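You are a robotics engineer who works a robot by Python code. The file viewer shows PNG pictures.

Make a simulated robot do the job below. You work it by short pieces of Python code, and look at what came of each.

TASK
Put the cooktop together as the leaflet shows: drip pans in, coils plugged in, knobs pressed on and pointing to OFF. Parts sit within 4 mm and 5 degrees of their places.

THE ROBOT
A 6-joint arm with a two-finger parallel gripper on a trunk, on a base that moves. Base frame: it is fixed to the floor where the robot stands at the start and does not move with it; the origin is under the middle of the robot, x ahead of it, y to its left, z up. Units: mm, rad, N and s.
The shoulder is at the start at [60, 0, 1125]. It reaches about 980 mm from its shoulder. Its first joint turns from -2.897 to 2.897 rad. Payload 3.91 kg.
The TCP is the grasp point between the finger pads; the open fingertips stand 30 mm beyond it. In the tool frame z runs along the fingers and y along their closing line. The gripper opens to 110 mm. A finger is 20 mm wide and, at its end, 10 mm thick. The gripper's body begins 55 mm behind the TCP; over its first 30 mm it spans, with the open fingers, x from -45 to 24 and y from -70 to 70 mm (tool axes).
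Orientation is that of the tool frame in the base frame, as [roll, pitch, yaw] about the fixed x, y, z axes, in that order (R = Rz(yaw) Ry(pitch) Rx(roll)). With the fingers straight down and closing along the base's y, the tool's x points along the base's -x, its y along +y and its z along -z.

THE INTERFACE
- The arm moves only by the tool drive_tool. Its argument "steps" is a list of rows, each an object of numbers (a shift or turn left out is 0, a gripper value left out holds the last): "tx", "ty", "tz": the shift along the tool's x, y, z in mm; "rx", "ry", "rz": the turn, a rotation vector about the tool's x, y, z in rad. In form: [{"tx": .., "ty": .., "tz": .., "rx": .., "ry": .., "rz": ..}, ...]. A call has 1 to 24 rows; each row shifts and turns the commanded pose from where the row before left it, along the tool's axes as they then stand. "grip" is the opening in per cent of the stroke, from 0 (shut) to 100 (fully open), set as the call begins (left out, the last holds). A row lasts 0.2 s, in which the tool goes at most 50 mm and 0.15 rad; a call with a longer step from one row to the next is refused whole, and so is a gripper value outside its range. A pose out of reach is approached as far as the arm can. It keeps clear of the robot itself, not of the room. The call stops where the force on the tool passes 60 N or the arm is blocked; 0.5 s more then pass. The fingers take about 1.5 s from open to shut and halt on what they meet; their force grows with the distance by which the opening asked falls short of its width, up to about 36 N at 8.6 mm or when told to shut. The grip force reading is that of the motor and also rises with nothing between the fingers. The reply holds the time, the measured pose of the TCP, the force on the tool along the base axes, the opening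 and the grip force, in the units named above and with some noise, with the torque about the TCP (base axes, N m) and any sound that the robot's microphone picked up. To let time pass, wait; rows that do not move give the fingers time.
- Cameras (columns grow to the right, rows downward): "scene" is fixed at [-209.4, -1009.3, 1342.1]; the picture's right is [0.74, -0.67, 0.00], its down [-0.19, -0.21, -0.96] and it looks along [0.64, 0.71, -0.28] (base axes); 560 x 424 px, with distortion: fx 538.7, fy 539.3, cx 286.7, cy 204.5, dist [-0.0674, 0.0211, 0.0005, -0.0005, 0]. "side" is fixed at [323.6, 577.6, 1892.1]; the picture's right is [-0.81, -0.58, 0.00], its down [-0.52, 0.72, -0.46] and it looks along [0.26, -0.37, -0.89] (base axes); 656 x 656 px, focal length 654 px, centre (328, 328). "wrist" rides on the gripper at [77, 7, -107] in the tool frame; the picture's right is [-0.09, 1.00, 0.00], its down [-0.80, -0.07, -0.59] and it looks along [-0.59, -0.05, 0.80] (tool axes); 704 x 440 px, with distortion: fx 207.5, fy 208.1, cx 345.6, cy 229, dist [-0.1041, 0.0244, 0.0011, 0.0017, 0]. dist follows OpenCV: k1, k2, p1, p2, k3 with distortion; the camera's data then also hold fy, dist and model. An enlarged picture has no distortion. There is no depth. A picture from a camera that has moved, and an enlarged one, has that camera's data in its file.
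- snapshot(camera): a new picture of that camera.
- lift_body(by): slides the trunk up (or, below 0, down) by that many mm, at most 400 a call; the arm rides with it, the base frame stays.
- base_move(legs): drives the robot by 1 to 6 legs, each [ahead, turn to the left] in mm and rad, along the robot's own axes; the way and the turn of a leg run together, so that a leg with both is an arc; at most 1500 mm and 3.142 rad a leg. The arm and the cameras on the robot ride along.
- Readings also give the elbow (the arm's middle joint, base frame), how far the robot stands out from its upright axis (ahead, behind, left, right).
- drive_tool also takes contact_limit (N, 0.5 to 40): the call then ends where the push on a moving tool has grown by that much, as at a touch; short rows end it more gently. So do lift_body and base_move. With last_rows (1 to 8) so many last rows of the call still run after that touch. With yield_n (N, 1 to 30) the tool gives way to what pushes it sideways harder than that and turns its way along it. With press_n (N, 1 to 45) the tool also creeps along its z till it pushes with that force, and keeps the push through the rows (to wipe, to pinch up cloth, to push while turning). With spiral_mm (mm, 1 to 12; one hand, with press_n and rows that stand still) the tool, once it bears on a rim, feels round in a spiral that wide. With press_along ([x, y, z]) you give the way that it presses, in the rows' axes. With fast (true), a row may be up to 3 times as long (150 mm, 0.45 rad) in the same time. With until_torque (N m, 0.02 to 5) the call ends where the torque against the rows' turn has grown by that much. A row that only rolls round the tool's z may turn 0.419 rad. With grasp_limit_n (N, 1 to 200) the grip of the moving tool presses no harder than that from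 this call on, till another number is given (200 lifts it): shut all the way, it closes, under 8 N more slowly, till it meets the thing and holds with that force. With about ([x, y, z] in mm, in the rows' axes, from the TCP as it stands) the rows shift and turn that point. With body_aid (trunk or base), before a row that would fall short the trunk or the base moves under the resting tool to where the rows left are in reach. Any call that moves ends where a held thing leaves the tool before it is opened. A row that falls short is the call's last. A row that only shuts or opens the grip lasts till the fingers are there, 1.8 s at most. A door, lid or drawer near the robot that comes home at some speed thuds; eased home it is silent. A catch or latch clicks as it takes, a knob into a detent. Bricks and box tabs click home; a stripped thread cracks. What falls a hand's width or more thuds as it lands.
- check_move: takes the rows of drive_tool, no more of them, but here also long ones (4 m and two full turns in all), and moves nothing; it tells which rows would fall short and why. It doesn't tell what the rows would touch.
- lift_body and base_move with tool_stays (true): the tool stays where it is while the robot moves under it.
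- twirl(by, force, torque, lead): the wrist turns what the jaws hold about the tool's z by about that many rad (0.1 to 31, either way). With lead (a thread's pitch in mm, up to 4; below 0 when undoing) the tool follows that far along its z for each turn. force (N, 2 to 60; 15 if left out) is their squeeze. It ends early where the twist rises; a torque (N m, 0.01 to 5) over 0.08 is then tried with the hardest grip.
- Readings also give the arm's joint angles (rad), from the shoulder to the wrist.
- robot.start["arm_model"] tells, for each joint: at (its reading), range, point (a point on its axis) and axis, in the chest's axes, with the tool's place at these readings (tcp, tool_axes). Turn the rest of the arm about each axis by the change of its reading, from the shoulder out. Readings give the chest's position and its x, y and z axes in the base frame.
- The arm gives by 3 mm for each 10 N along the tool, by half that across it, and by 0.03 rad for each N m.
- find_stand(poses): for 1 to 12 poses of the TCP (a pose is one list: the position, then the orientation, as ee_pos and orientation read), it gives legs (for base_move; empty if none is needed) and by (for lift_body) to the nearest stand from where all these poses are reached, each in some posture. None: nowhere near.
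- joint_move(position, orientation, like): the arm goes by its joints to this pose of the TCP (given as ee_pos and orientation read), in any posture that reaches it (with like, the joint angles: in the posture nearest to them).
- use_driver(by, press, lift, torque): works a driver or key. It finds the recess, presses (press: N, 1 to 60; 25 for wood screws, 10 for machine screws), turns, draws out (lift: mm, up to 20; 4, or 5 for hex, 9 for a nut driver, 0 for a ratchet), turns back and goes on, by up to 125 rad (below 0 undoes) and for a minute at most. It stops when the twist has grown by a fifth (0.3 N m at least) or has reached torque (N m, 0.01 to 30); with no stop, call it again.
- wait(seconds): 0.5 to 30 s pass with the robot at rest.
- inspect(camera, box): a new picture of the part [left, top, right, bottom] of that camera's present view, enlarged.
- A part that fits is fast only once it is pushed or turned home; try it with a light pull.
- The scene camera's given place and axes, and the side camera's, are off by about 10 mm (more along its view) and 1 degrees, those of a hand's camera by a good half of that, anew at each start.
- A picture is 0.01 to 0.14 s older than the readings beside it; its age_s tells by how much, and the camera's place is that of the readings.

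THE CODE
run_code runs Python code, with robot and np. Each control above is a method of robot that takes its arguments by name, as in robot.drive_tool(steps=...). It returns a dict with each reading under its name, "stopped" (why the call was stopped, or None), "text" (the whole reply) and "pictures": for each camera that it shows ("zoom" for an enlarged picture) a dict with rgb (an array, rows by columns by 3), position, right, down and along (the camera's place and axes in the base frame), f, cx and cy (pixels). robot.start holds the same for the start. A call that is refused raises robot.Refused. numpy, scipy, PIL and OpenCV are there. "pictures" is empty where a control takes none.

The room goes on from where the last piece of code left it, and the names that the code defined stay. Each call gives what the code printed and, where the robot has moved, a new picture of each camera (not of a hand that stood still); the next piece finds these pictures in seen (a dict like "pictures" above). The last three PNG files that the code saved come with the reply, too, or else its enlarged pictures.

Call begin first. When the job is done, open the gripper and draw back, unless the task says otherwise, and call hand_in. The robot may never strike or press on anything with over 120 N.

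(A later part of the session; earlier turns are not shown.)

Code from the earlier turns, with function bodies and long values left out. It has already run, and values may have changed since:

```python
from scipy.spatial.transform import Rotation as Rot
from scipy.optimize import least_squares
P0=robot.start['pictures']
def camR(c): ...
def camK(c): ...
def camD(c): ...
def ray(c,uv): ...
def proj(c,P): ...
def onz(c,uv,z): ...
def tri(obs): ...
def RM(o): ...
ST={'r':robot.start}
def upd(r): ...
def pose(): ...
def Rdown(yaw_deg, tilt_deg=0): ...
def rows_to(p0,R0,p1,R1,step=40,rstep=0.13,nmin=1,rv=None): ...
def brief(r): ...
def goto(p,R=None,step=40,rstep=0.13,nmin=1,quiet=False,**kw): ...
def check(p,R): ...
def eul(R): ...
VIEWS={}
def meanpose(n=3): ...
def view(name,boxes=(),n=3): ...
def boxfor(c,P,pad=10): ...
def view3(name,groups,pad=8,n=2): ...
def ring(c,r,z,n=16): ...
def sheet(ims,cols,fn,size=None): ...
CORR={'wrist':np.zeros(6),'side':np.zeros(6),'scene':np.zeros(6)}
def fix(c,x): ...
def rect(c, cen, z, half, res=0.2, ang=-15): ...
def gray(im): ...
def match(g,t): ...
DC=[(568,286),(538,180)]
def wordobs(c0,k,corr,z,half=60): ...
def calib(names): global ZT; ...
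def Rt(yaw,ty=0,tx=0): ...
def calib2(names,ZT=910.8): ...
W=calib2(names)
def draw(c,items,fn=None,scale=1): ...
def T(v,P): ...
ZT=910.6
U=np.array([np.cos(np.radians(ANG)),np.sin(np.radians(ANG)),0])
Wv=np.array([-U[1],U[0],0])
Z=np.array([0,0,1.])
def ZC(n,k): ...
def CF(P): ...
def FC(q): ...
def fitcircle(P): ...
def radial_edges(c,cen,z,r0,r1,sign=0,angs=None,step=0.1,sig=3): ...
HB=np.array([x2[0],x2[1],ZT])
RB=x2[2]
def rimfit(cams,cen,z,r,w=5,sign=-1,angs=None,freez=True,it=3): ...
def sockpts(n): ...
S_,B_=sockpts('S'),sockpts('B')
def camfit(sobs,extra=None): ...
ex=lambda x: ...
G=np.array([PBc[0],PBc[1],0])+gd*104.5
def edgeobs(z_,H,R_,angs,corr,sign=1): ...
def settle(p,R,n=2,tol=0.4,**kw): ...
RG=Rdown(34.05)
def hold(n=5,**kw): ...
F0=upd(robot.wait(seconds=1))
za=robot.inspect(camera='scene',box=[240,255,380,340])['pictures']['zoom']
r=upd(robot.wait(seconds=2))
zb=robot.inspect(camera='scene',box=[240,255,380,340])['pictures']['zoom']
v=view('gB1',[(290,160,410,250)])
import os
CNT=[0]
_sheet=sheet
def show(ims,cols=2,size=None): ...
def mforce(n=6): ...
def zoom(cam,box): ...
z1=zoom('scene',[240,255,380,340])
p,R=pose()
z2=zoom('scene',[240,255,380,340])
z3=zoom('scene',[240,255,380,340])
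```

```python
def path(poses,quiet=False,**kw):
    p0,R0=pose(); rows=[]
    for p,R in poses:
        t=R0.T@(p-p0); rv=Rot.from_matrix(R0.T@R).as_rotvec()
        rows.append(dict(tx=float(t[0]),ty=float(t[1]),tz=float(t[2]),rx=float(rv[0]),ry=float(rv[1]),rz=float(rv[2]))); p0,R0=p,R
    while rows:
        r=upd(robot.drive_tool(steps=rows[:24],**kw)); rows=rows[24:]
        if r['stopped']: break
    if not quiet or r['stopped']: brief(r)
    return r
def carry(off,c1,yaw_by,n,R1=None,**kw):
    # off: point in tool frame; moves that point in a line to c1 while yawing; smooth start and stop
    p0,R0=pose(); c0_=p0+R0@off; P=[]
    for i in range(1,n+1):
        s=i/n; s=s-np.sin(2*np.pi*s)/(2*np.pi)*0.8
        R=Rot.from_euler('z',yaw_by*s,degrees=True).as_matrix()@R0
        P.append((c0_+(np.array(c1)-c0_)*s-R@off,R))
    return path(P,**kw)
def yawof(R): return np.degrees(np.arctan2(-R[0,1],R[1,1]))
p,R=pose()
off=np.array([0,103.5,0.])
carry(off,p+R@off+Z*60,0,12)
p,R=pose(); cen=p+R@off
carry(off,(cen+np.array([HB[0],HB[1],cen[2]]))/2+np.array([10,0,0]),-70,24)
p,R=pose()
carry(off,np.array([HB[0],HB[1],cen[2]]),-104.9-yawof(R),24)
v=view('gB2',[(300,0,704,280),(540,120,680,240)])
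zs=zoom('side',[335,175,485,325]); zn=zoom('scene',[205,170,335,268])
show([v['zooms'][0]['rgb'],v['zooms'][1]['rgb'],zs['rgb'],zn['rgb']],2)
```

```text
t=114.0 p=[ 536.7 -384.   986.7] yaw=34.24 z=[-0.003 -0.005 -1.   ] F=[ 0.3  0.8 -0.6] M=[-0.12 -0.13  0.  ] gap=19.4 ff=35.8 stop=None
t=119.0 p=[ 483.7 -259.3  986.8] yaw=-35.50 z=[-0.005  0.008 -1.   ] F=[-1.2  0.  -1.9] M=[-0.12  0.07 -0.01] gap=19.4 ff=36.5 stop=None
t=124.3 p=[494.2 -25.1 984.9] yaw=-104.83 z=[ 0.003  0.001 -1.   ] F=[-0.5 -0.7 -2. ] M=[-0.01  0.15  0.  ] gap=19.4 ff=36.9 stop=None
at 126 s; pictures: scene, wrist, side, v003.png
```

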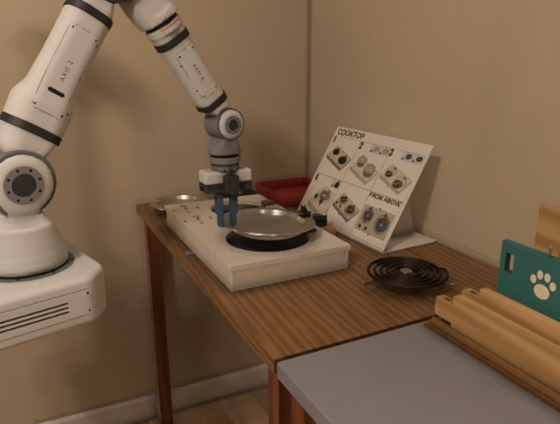

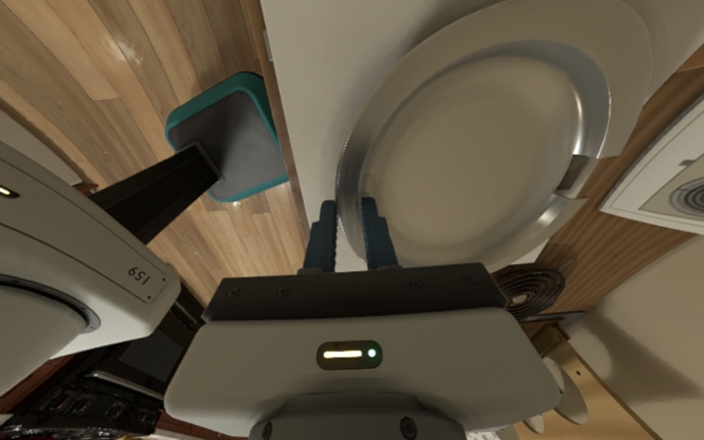

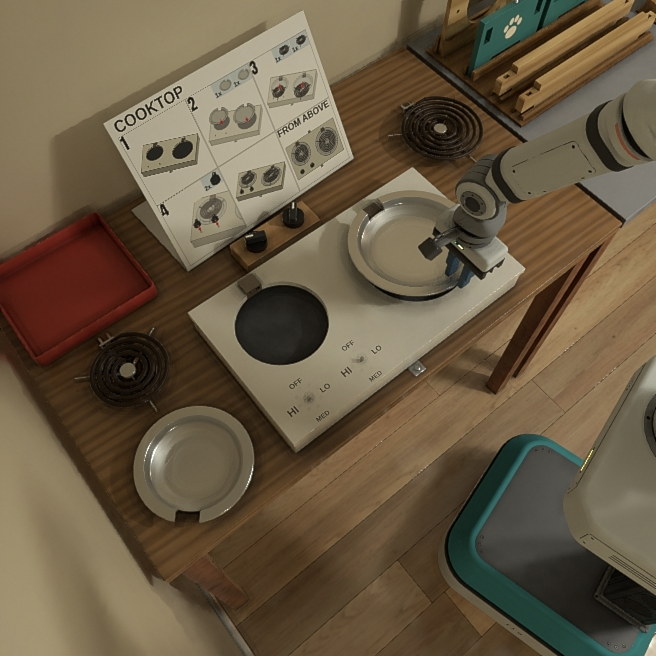

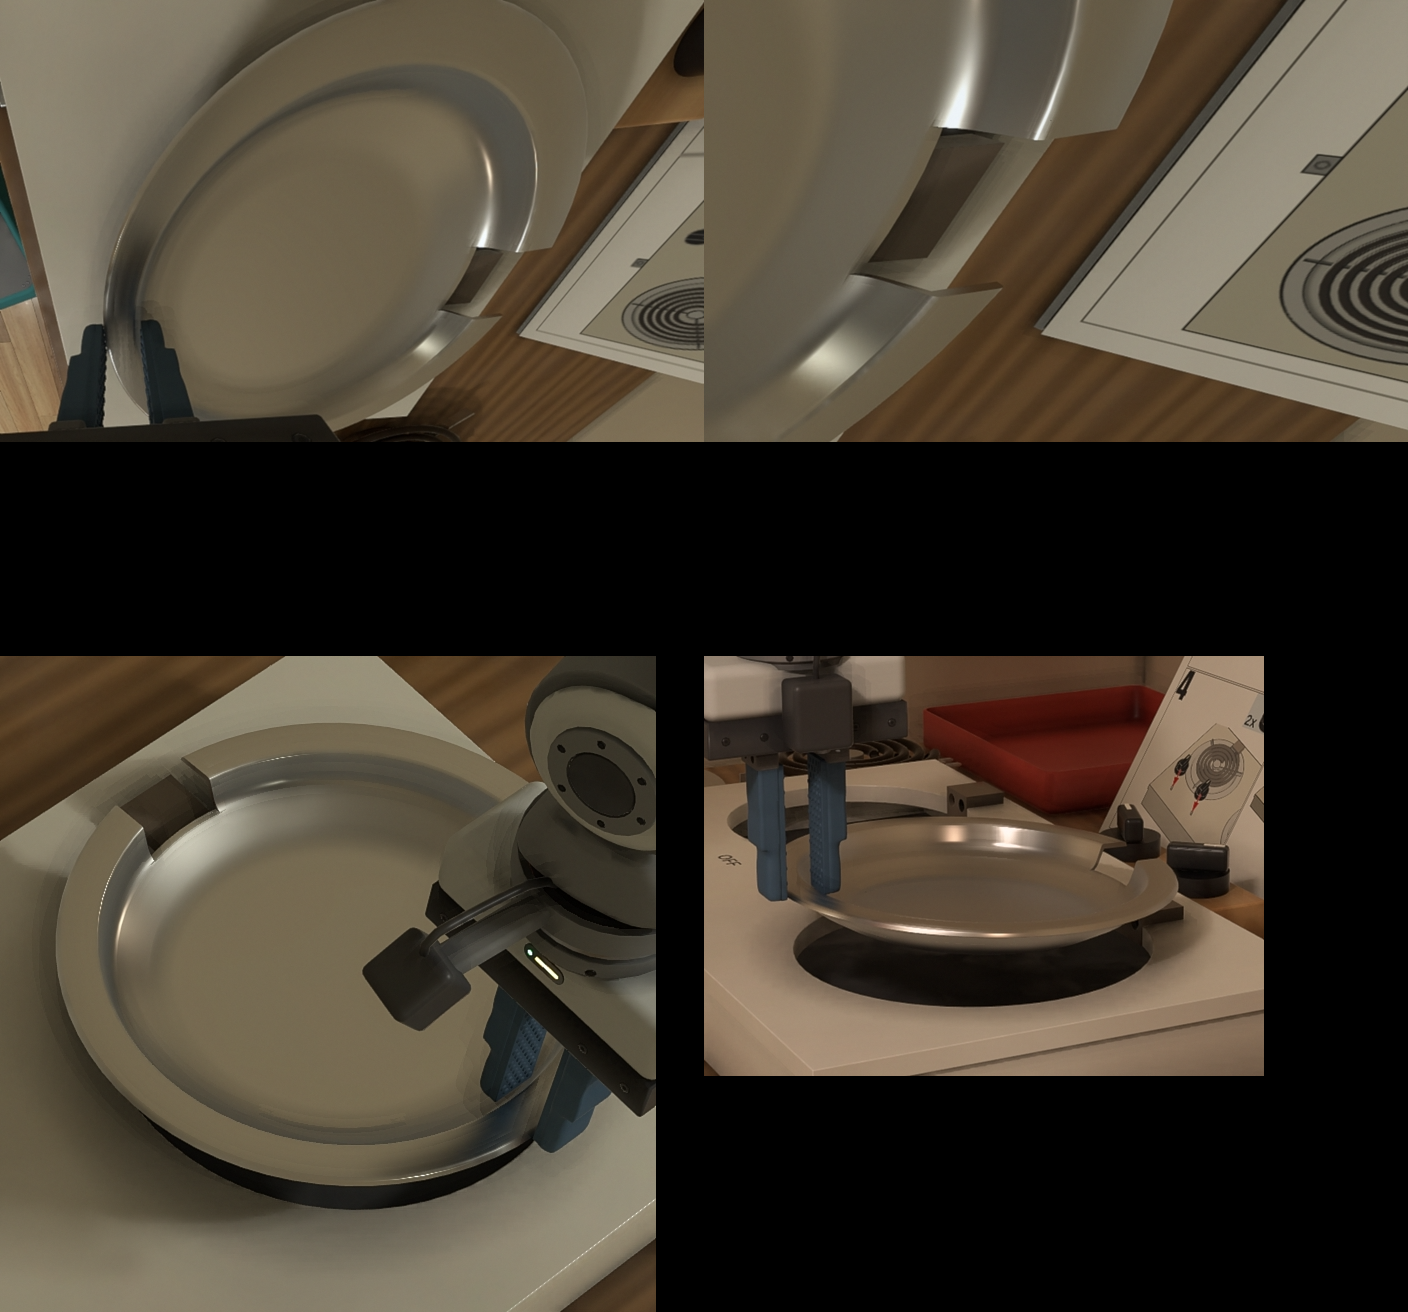

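```python
cw=ZC('gB2',1);cw0=ZC('gB2',0)
nl=tri([(zs,(119,808-656)),(cw,(1118-704,129))]);nr=tri([(zs,(185,757-656)),(cw,(1002-704,289))])
print(CF(nl[0]),nl[1],CF(nr[0]),nr[1])
def onplane(c,uv,p0,n):
    o,d=ray(c,uv); t=((p0-o)@n)/(d@n); return o+d*t[:,None]
def circ3(obs,x0,R_,freeR=False):
    def f(x):
        n=U*x[3]+Wv*x[4]+Z; n/=np.linalg.norm(n); out=[]
        for c,uv in obs:
            e1=np.cross(Wv,n);e1/=np.linalg.norm(e1);e2=np.cross(n,e1)
            a=np.linspace(0,2*np.pi,1441)[:,None]; q=proj(c,x[:3]+(x[5] if freeR else R_)*(np.cos(a)*e1+np.sin(a)*e2))
            for u_ in np.array(uv,float):
                i=min(np.argmin(np.linalg.norm(q-u_,axis=1)),1439); t=q[i+1]-q[i]; t/=np.linalg.norm(t); dd=u_-q[i]
                out.append((t[0]*dd[1]-t[1]*dd[0])/c['f']*np.linalg.norm(x[:3]-c['position']))
        return np.array(out)
    s=least_squares(f,np.r_[x0,0,0,R_][:6 if freeR else 5],x_scale=[1,1,1,.01,.01,1][:6 if freeR else 5],loss='soft_l1',f_scale=0.5)
    return s.x,np.round(s.fun,1)
o_s=[(330,722-656),(56,945-656),(360,1186-656),(200,1151-656),(100,1063-656),(450,746-656),(490,1162-656),(75,865-656)]
o_n=[(980-704,816-656),(1178-704,874-656),(980-704,938-656),(860-704,928-656),(1120-704,918-656),(880-704,824-656),(1100-704,829-656)]
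x,e=circ3([(zs,o_s),(zn,o_n)],HB+Z*42,113.6);print(CF(x[:3]),np.degrees(x[3:]),e)
print('hole',CF(HB),'tcp',CF(pose()[0]))
def ring3(x,R_,n=90):
    nn=U*x[3]+Wv*x[4]+Z; nn/=np.linalg.norm(nn);e1=np.cross(Wv,nn);e1/=np.linalg.norm(e1);e2=np.cross(nn,e1)
    a=np.linspace(0,2*np.pi,n,endpoint=False)[:,None]; return x[:3]+R_*(np.cos(a)*e1+np.sin(a)*e2)
show([draw(c,[(ring3(x,113.6,60),'red','p'),(ring(HB,RB,ZT,60),'cyan','p')]) for c in (zs,zn,cw0)],2)
```

```text
[695.57  131.394 949.001] [0.1, 0.1] [698.877  92.853 947.968] [0.3, 0.3]
[587.285 106.333 950.93 ] [ 0.505 -0.212] [-0.8  0.8 -1.5 -0.  -0.7 -1.   0.  -0.5  0.   0.3 -0.1  0.2 -1.2 -0.9  0.3]
hole [585.326 102.206 910.6  ] tcp [483.966 102.697 984.8  ]
at 126 s; pictures: v004.png
```

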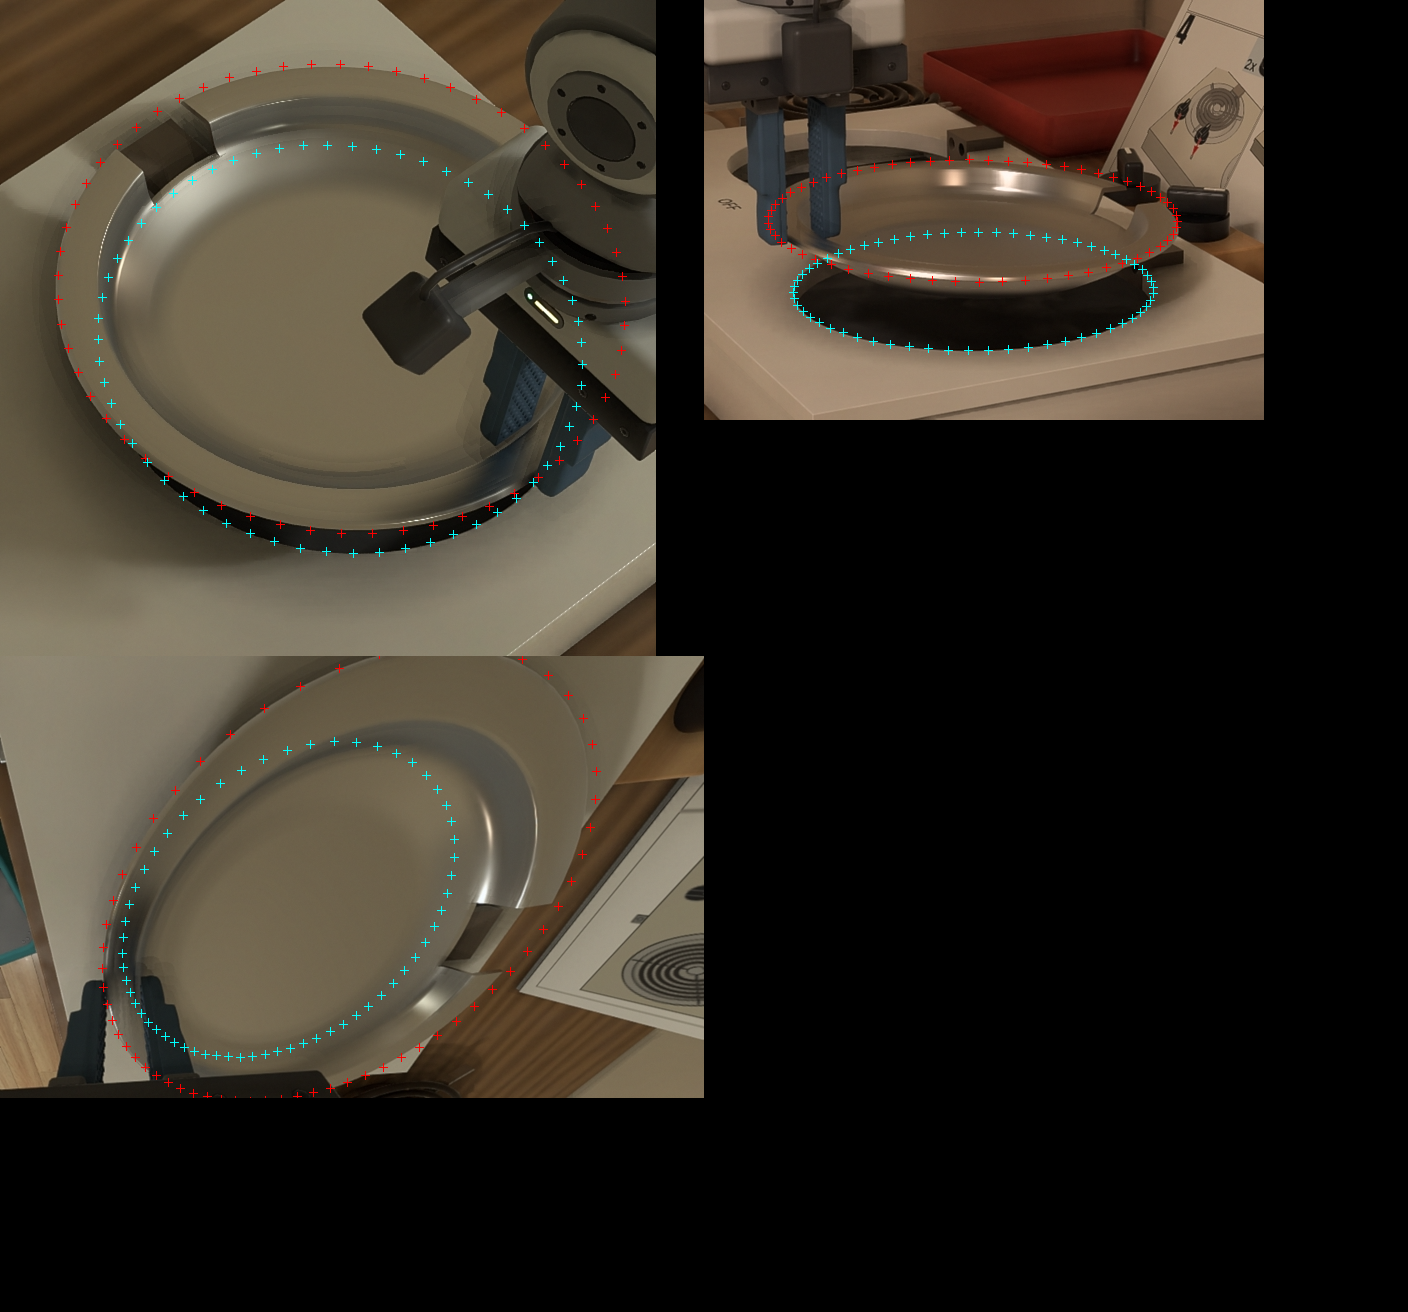

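```python
def rotabout(p,R,c,Rw): return c+Rw@(p-c),Rw@R
def Rax(ax,deg): return Rot.from_rotvec(np.array(ax,float)*np.radians(deg)).as_matrix()
p,R=pose()
cen=FC([586.5,105,953])
p1,R1=rotabout(p,R,cen,Rax(Z,-3.6))
p1=p1+FC([-1.2,-2.7,0])
p1,R1=rotabout(p1,R1,p1-Z*27,Rax(Wv,-2.0))
goto(p1,R1,nmin=6)
goto(p1-Z*26,R1,step=3,contact_limit=4)
v=view('gB3',[(540,120,680,240)])
zs=zoom('side',[335,175,485,325]); zn=zoom('scene',[205,170,335,268]); zs2=zoom('side',[335,175,425,265])
show([v['zooms'][0]['rgb'],zn['rgb'],zs['rgb'],zs2['rgb']],2)
print(CF(pose()[0]))
```

```text
t=127.4 p=[494.4 -21.  983.5] yaw=-108.68 z=[ 0.044 -0.007 -0.999] F=[-0.5 -0.2 -2. ] M=[0.01 0.13 0.  ] gap=19.4 ff=35.7 stop=None
t=129.5 p=[491.5 -21.9 960.9] yaw=-108.62 z=[ 0.038 -0.007 -0.999] F=[ 0.2 -0.1 -1.5] M=[0.02 0.15 0.  ] gap=19.4 ff=35.6 stop=None
[480.489 104.876 961.   ]
at 131 s; pictures: scene, wrist, side, v005.png
```

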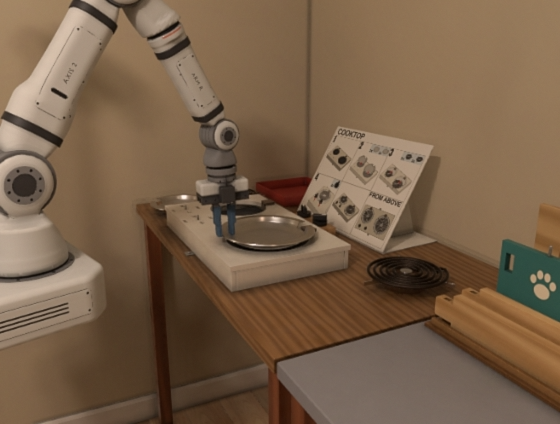

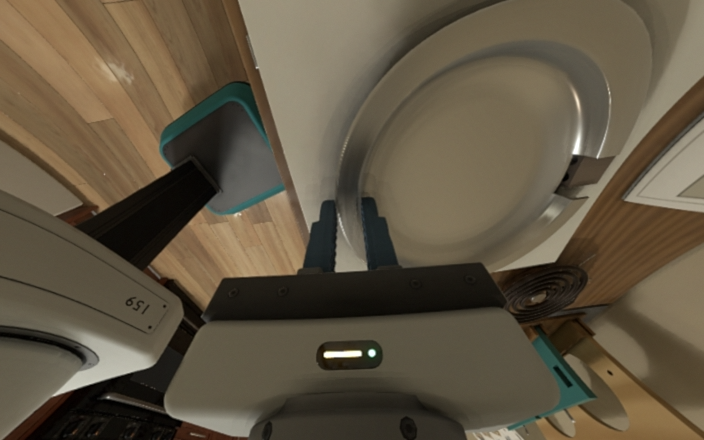

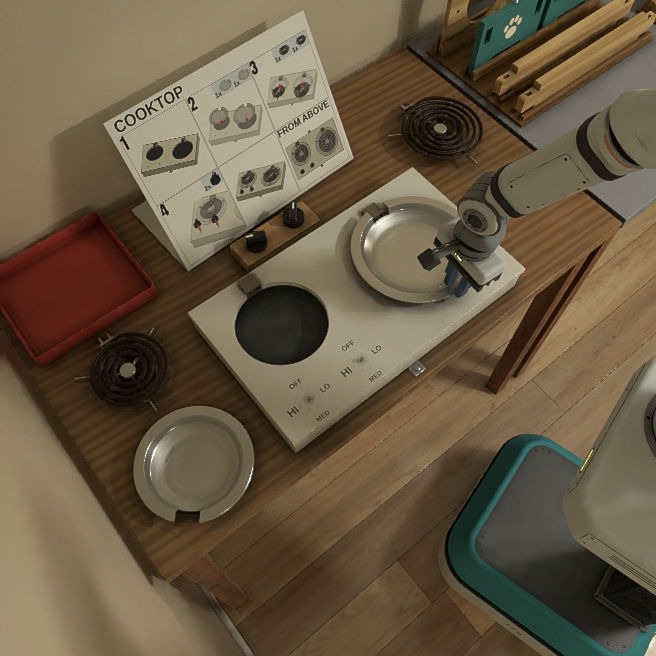

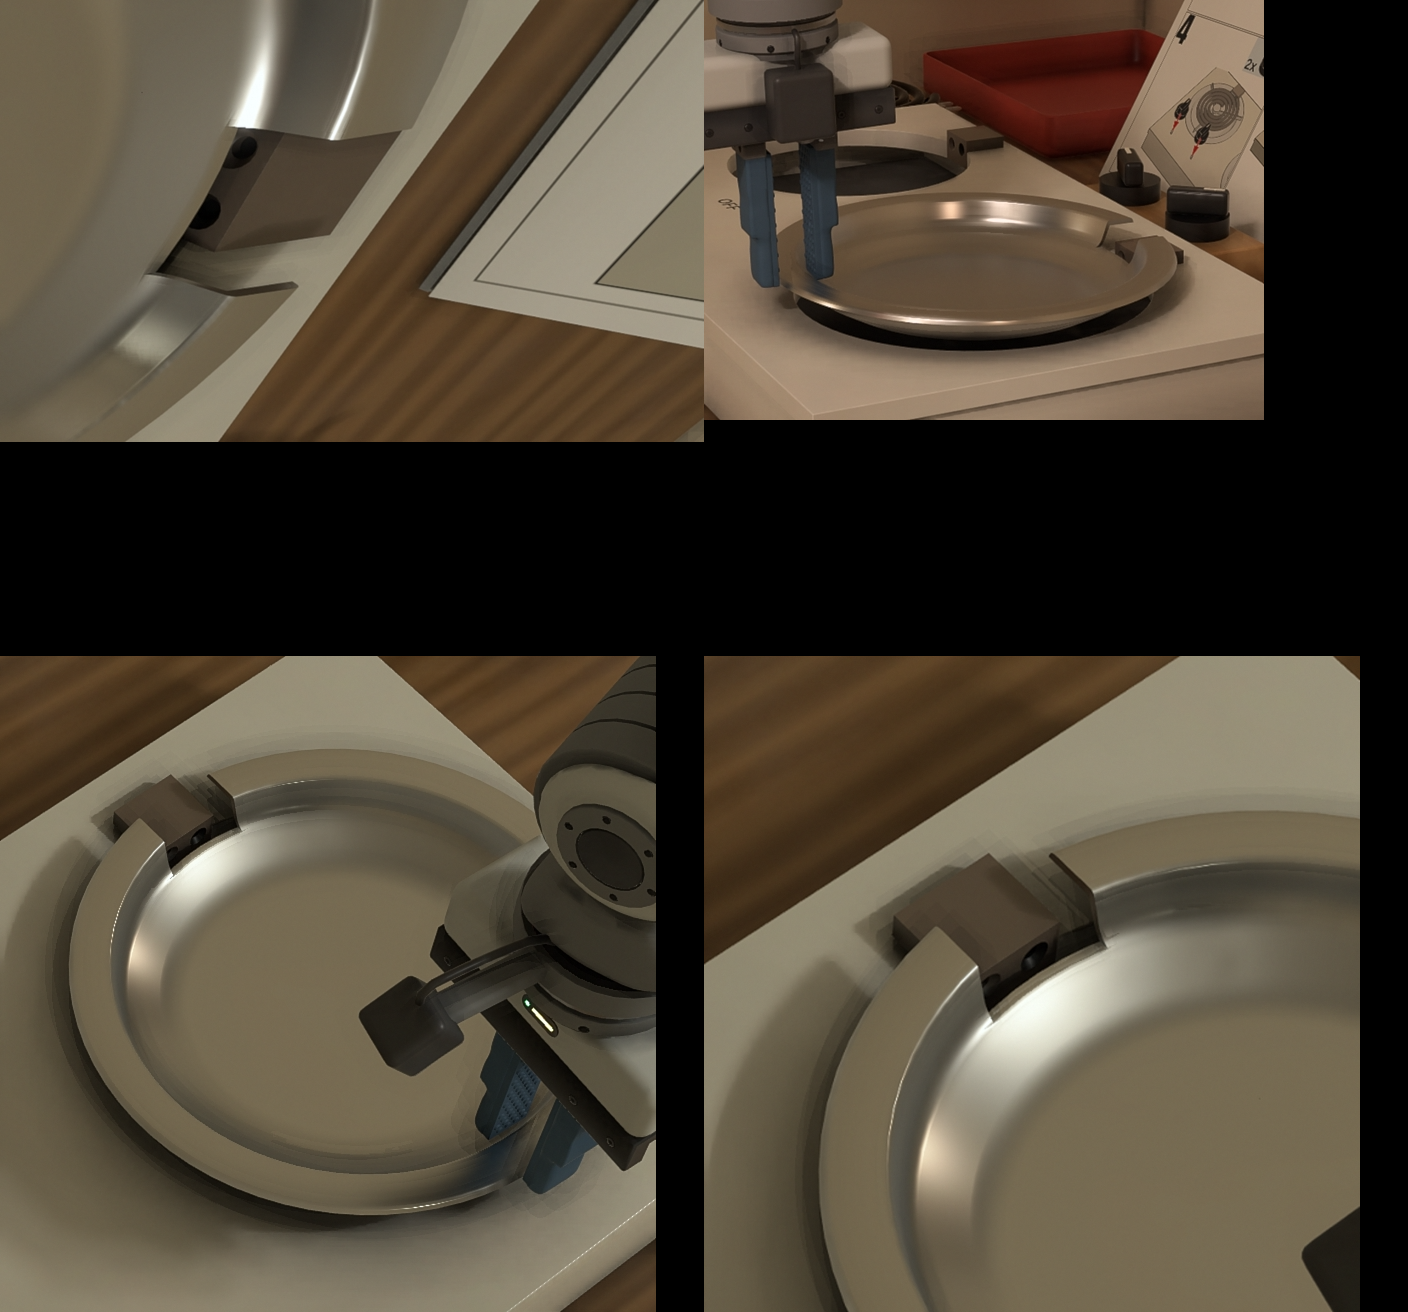

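```python
cw=ZC('gB3',0)
nl=tri([(zs2,(938-704,926-656)),(cw,(412,129))]);nr=tri([(zs2,(1054-704,853-656)),(cw,(298,288))])
print(CF(nl[0]),nl[1],CF(nr[0]),nr[1])
print(CF(tri([(zs2,(988-704,853-656)),(cw,(331,235))])[0]),CF(B_['b1']),CF(tri([(zs2,(1060-704,918-656)),(cw,(214,250))])[0]),CF(B_['t1']))
print(CF(tri([(zs2,(938-704,926-656)),(zn,(1133-704,221))])[0]),CF(tri([(zs2,(1054-704,853-656)),(zn,(1167-704,238))])[0]))
o_s=[(335,748-656),(69,965-656),(370,1214-656),(200,1171-656),(110,1085-656),(450,768-656),(490,1192-656),(90,885-656)]
o_n=[(980-704,192),(1176-704,255),(975-704,325),(860-704,313),(1120-704,302),(880-704,199),(1080-704,203)]
x,e=circ3([(zs,o_s),(zn,o_n)],HB+Z*22,113.6);print(CF(x[:3]),np.degrees(x[3:]),e)
```

```text
[695.268 118.51  932.168] [0.4, 0.4] [693.723  81.363 932.896] [0.3, 0.3]
[711.105  87.105 920.306] [711.7  86.5 918.6] [684.474  86.399 919.301] [683.7  86.5 918.6]
[696.053 117.913 929.682] [695.981  79.632 929.746]
[583.545 101.565 931.544] [-0.015 -0.406] [ 0.   1.  -0.3  0.7 -0.3  0.5  0.5 -0.2  0.2  0.2  0.9 -0.2 -0.2  0.2 -0.6]
at 131 s; pictures: none, as the robot has not moved
```

```python
p,R=pose()
p1,R1=rotabout(p,R,FC([583.5,101.6,931]),Rax(Z,0.8)); p1=p1+FC([1.5,0.9,0])
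goto(p1,R1,nmin=3)
r=goto(p1-Z*22,R1,step=1.5,contact_limit=3)
print(mforce(3),CF(pose()[0]))
v=view('gB4',[(540,120,680,240)])
zs=zoom('side',[335,175,485,325]); zn=zoom('scene',[205,170,335,268]); 
show([v['zooms'][0]['rgb'],zn['rgb'],zs['rgb']],2)
```

```text
t=131.8 p=[491.6 -22.8 960.3] yaw=-107.58 z=[ 0.035 -0.009 -0.999] F=[-0.3 -0.2 -2. ] M=[0.04 0.14 0.04] gap=19.4 ff=35.9 stop=None
t=135.6 p=[492.7 -22.4 941.7] yaw=-108.04 z=[ 0.038 -0.011 -0.999] F=[-0.7 -0.1 -0.8] M=[ 0.04  0.04 -0.01] gap=19.4 ff=35.7 stop=stopped in row 15: the force on the tool changed by as much as was asked; the commanded pose now lies on the row's line, as far along as the tool got
(array([ 0.2 ,  0.05, -0.27]), array([0.007, 0.077, 0.027])) [482.982 105.229 940.9  ]
at 139 s; pictures: scene, wrist, side, v006.png
```

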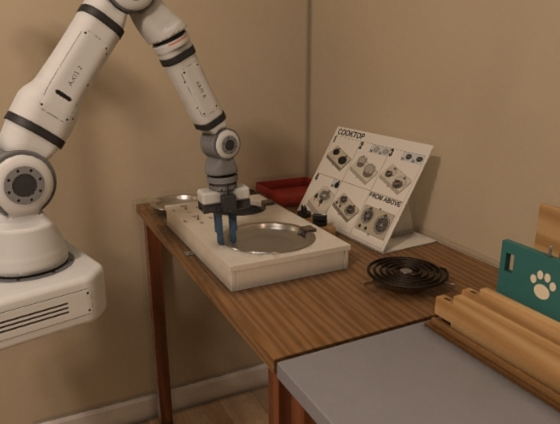

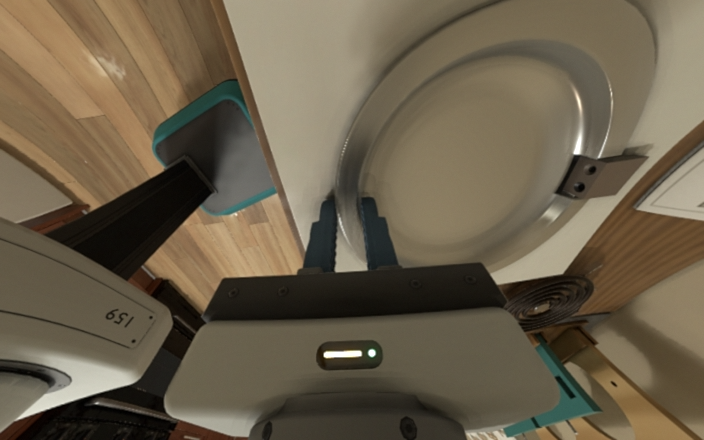

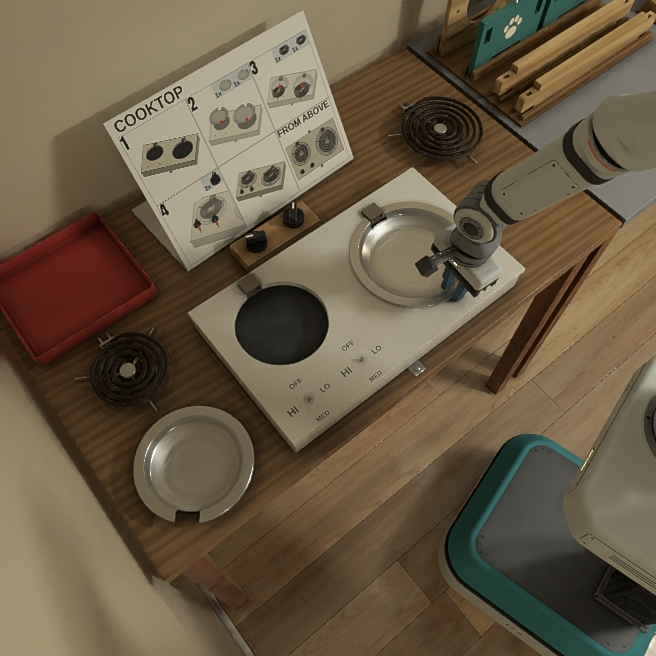

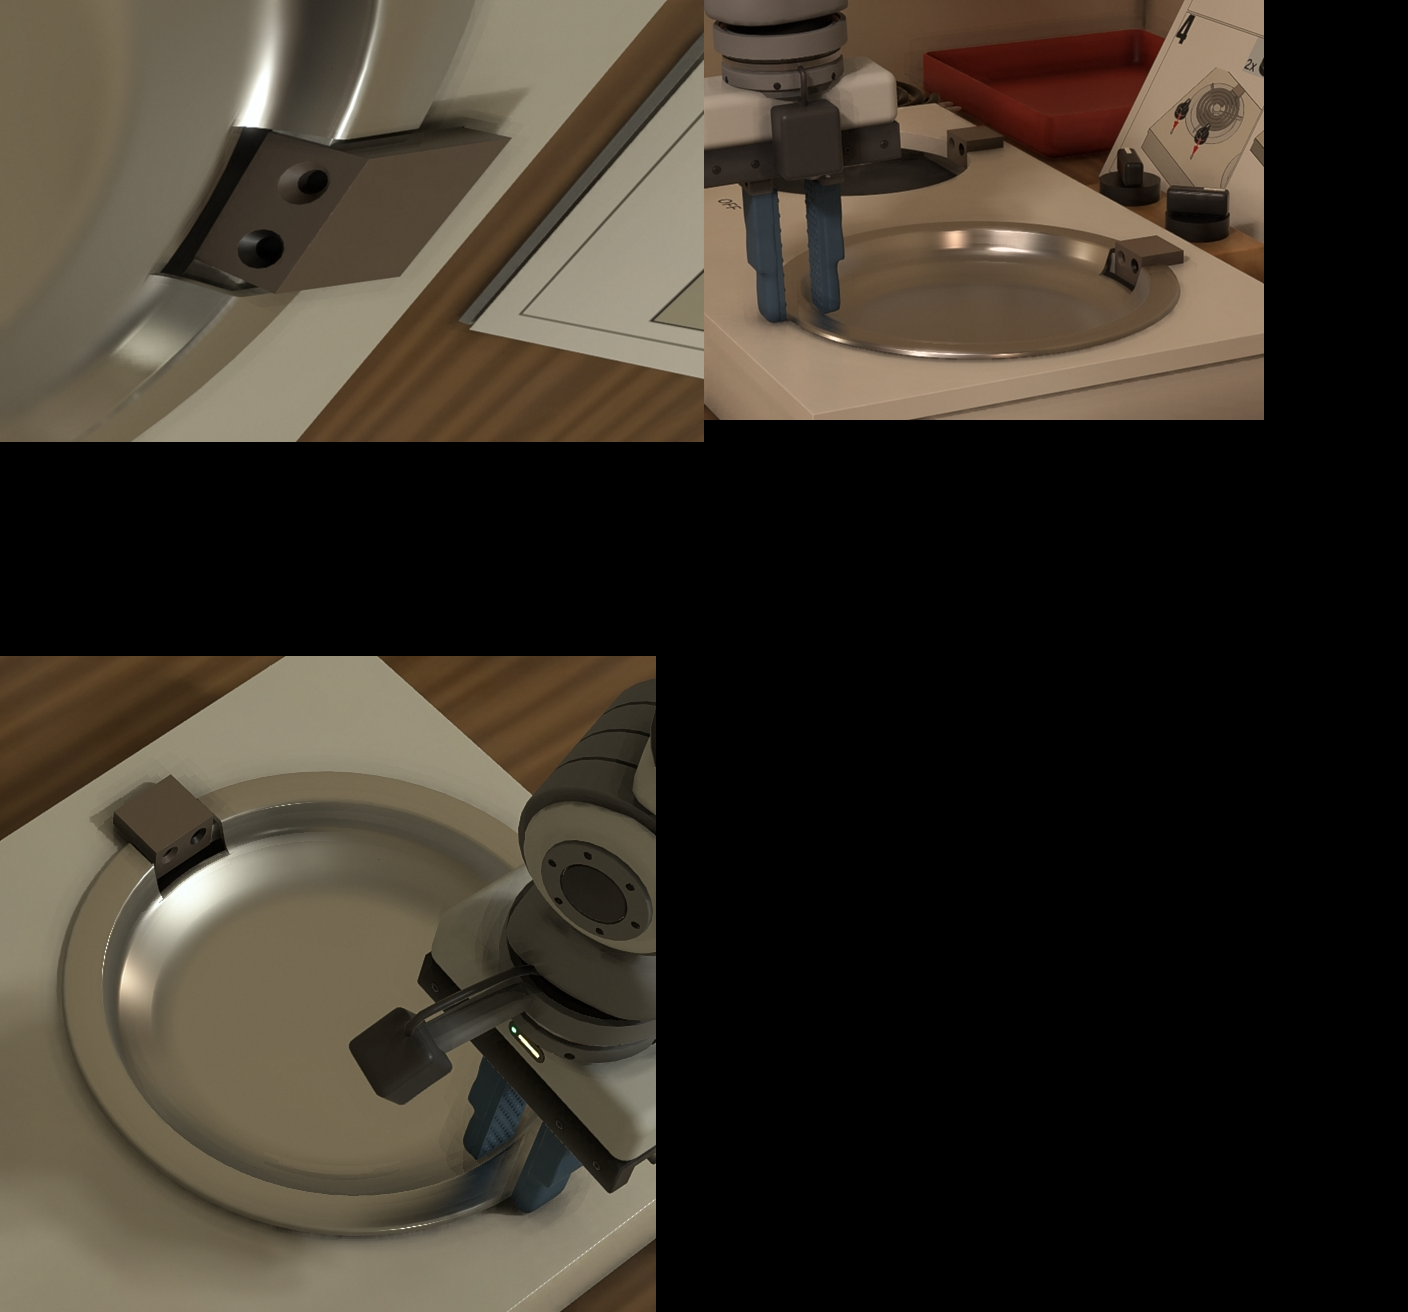

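```python
hold(6,grip=27)
p,R=pose()
goto(p+Z*25,R,step=5)
goto(p+Z*90,Rdown(-105))
goto(HB+U*50+Z*110,Rdown(-15),grip=100)
v=view3('hB2',[ring(HB,122,ZT),ring(HB+U*105,30,ZT+5)])
zn=zoom('scene',[215,195,335,285])
c=ZC('hB2',0)
show([draw(c,[(ring(HB,113.6,ZT+1.5,60),'red','p')]),v['zooms'][1]['rgb'],zn['rgb']],2)
```

```text
t=140.2 p=[491.4 -22.5 941.4] yaw=-108.04 z=[ 0.036 -0.008 -0.999] F=[-0.8  1.2  0.7] M=[ 0.01  0.04 -0.02] gap=29.5 ff=0.9 stop=None
t=141.6 p=[491.5 -22.  966.8] yaw=-107.99 z=[ 0.039 -0.007 -0.999] F=[-0.7  0.7  0.6] M=[0.03 0.   0.01] gap=29.4 ff=0.1 stop=None
t=142.6 p=[ 492.6  -22.4 1029.7] yaw=-105.11 z=[-0.    -0.004 -1.   ] F=[ 0.2 -1.   0. ] M=[-0.03 -0.02  0.03] gap=29.4 ff=0.1 stop=None
t=145.6 p=[ 641.3  -63.8 1021.1] yaw=-14.76 z=[-0.002  0.001 -1.   ] F=[0.4 0.4 0.3] M=[ 0.01 -0.01 -0.01] gap=109.4 ff=0.2 stop=None
at 147 s; pictures: scene, wrist, side, v007.png
```

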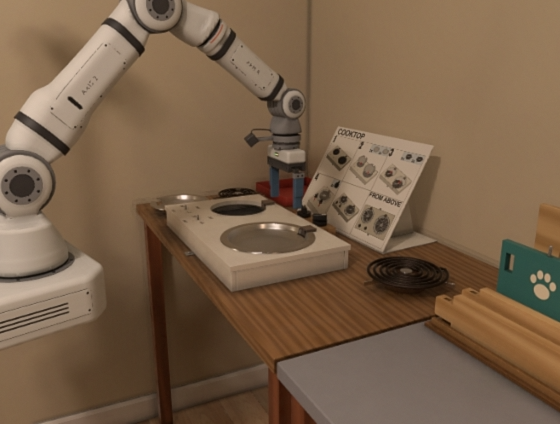

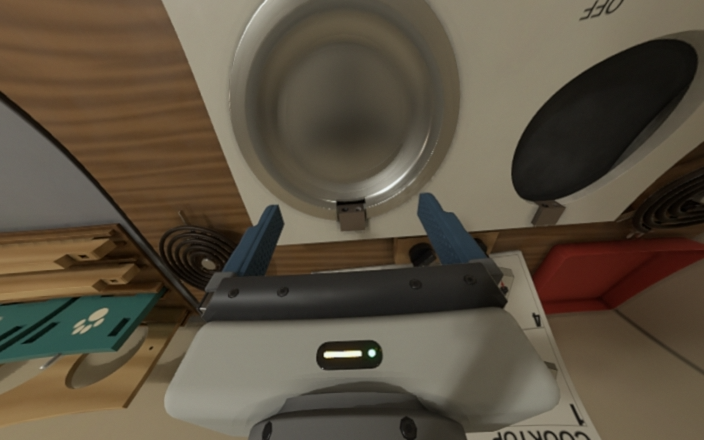

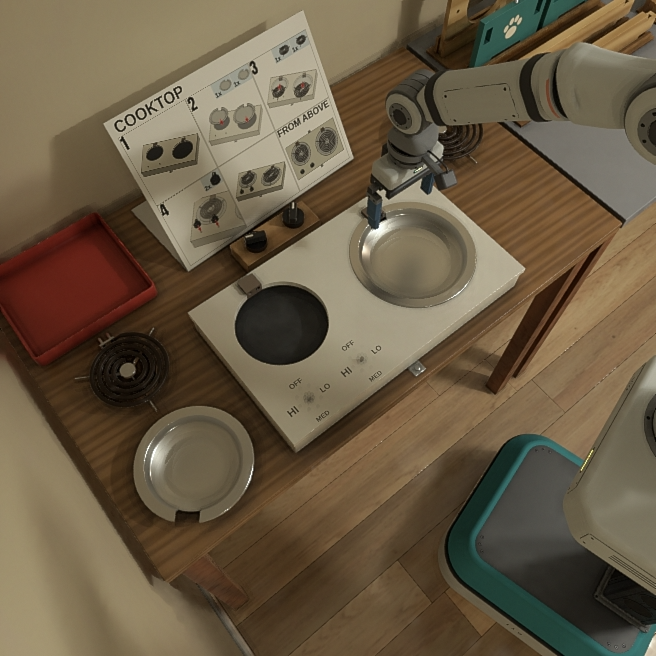

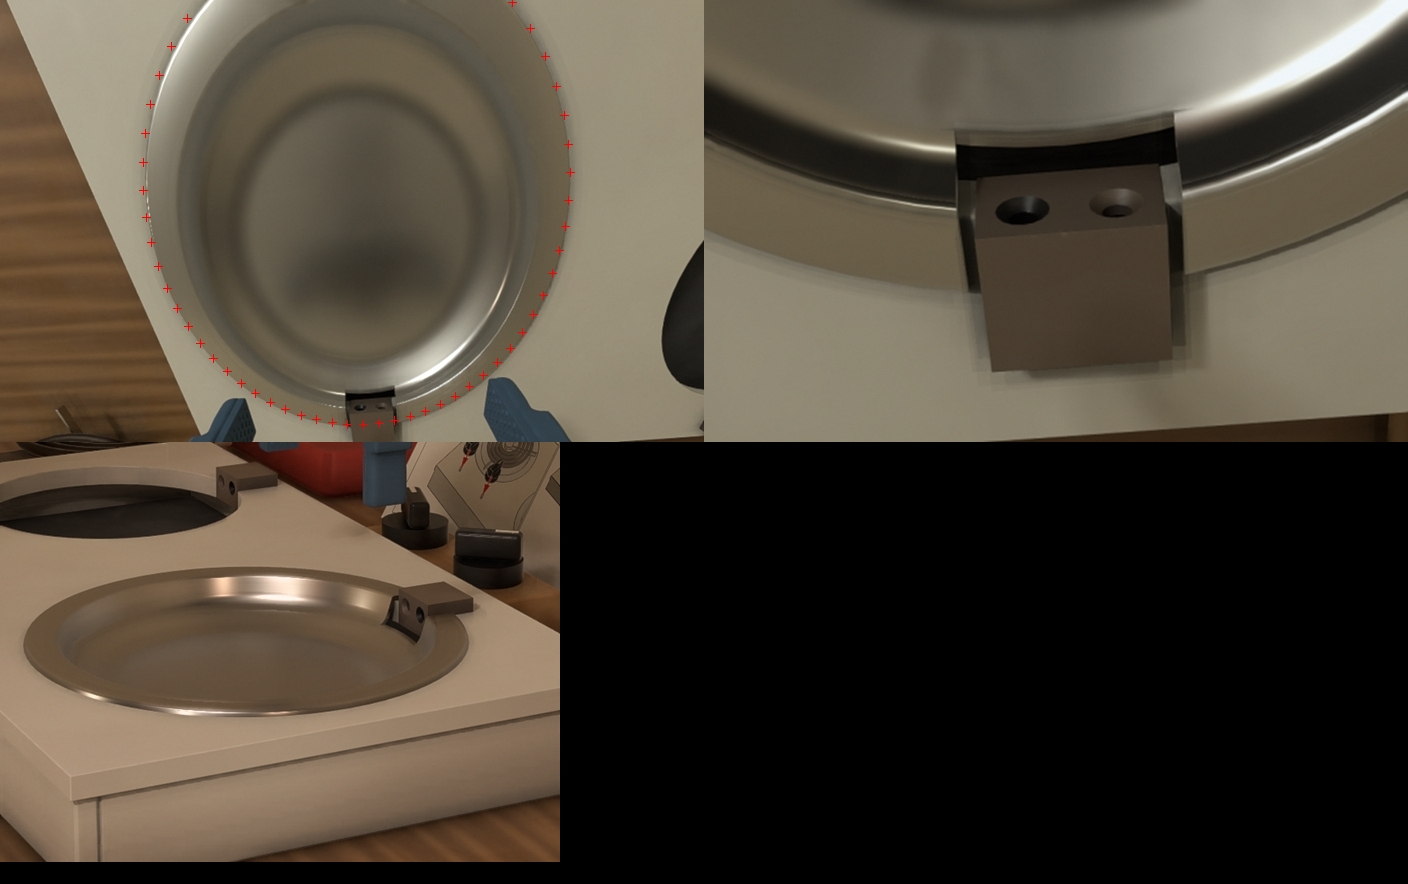

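```python
goto((450,0,1130),Rdown(-15))
print(robot.find_stand(poses=[[858,414,900]+eul(Rdown(-15)),[717,400,900]+eul(Rdown(35)),[715,-370,900]+eul(Rdown(-15)),[545,178,950]+eul(Rdown(-15)),[592,-52,950]+eul(Rdown(-15))])['text'])
zz=zoom('scene',[0,200,200,350]); zz2=zoom('side',[436,340,656,560])
print(tri([(fix(P0['scene'],'scene'),(103,275)),(fix(P0['side'],'side'),(625,385))]))
print(onz(fix(P0['side'],'side'),[(565,505),(580,470),(630,375),(656,360),(590,545)],950))
show([zz['rgb'],zz2['rgb']])
```

```text
t=148.3 p=[ 448.7   -4.3 1130.3] yaw=-15.10 z=[ 0.001 -0.001 -1.   ] F=[ 0.2 -0.2 -0.1] M=[-0.02  0.    0.01] gap=109.4 ff=0.1 stop=None
legs: [[0.0, 0.244], [309.2, 0.0], [0.0, -0.244]]
by: -200.0
(array([179.399, -37.509, 922.486]), [5.8, 5.8])
[[168.715 205.195 950.   ]
 [174.362 146.006 950.   ]
 [179.317 -38.903 950.   ]
 [156.787 -87.734 950.   ]
 [114.805 234.34  950.   ]]
at 148 s; pictures: scene, wrist, side, v008.png
```

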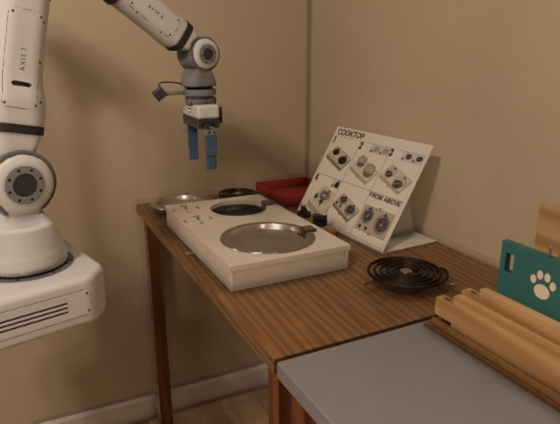

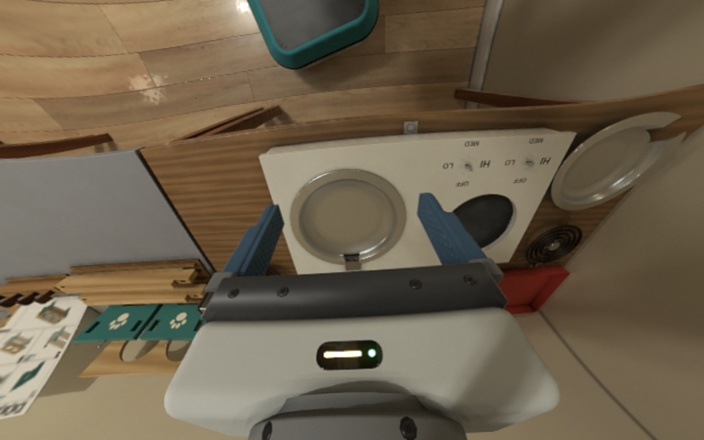

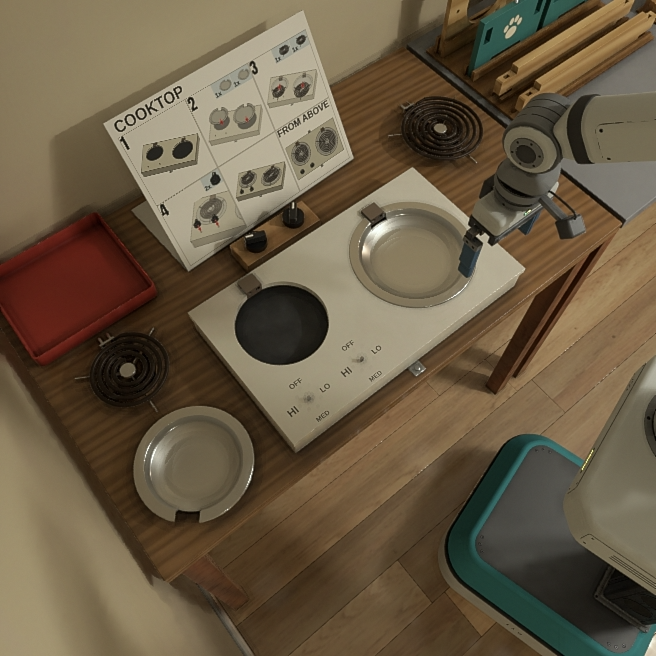

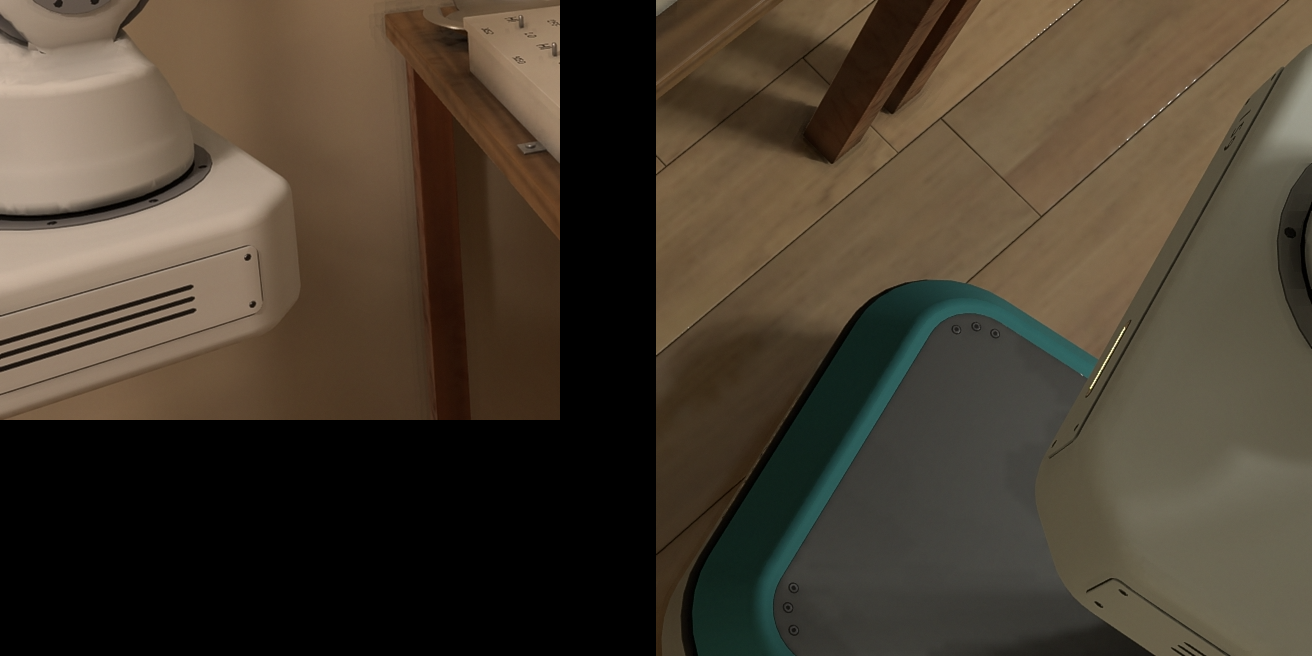

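```python
r=upd(robot.base_move(legs=[[0,0.61],[183,0],[0,-0.61]]));print(r['text'])
goto((555,233,1010),Rdown(-15))
v=view3('f0',[ring(DC[0],50,ZT),ring(DC[1],50,ZT)])
def wordshift(n):
    o=[]
    for k in (0,1):
        for key,c,uv,s in wordobs(VIEWS[n]['zooms'][k],k,CORR['wrist'],ZT+0.2):
            o.append(onz(fix(c,'wrist'),uv,ZT+0.2)[0,:2]-W[key])
    return np.array(o)
print(wordshift('f0'))
```

```text
time_s: 154.0
ee_pos: [598.0, 107.8, 1131.0]
orientation: [-3.141, -0.003, 2.88]
force: [-0.4, 0.3, 0.1]
moment: [-0.02, 0.01, -0.01]
finger_gap: 109.4
finger_force: 0.1
joint angles: [0.009, 0.073, 0.0, 2.121, 0.002, 0.949, 0.251]
elbow: [278.5, 115.3, 1520.9]
trunk travel left (down, up): [-550.0, 60.0]
robot x, y, heading: [147.9, 111.5, 0.001]
stands out: [497.0, 260.0, 263.0, 263.0]
chest position: [148.2, 110.8, 1124.6]
chest axes: [[1.0, 0.0, -0.0001], [0.0, 1.0, 0.0002], [0.0001, -0.0002, 1.0]]
t=155.6 p=[ 555.8  231.7 1009.5] yaw=-14.99 z=[-0.001 -0.    -1.   ] F=[ 0.  -0.3  0.6] M=[-0.03  0.04  0.02] gap=109.4 ff=0.0 stop=None
[[1.286 0.262]
 [1.302 0.331]
 [1.337 0.279]
 [1.311 0.223]
 [1.242 0.454]
 [1.251 0.541]
 [1.289 0.499]
 [1.265 0.431]]
at 157 s; pictures: scene, wrist, side, 302_zoom.png, 303_zoom.png
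```

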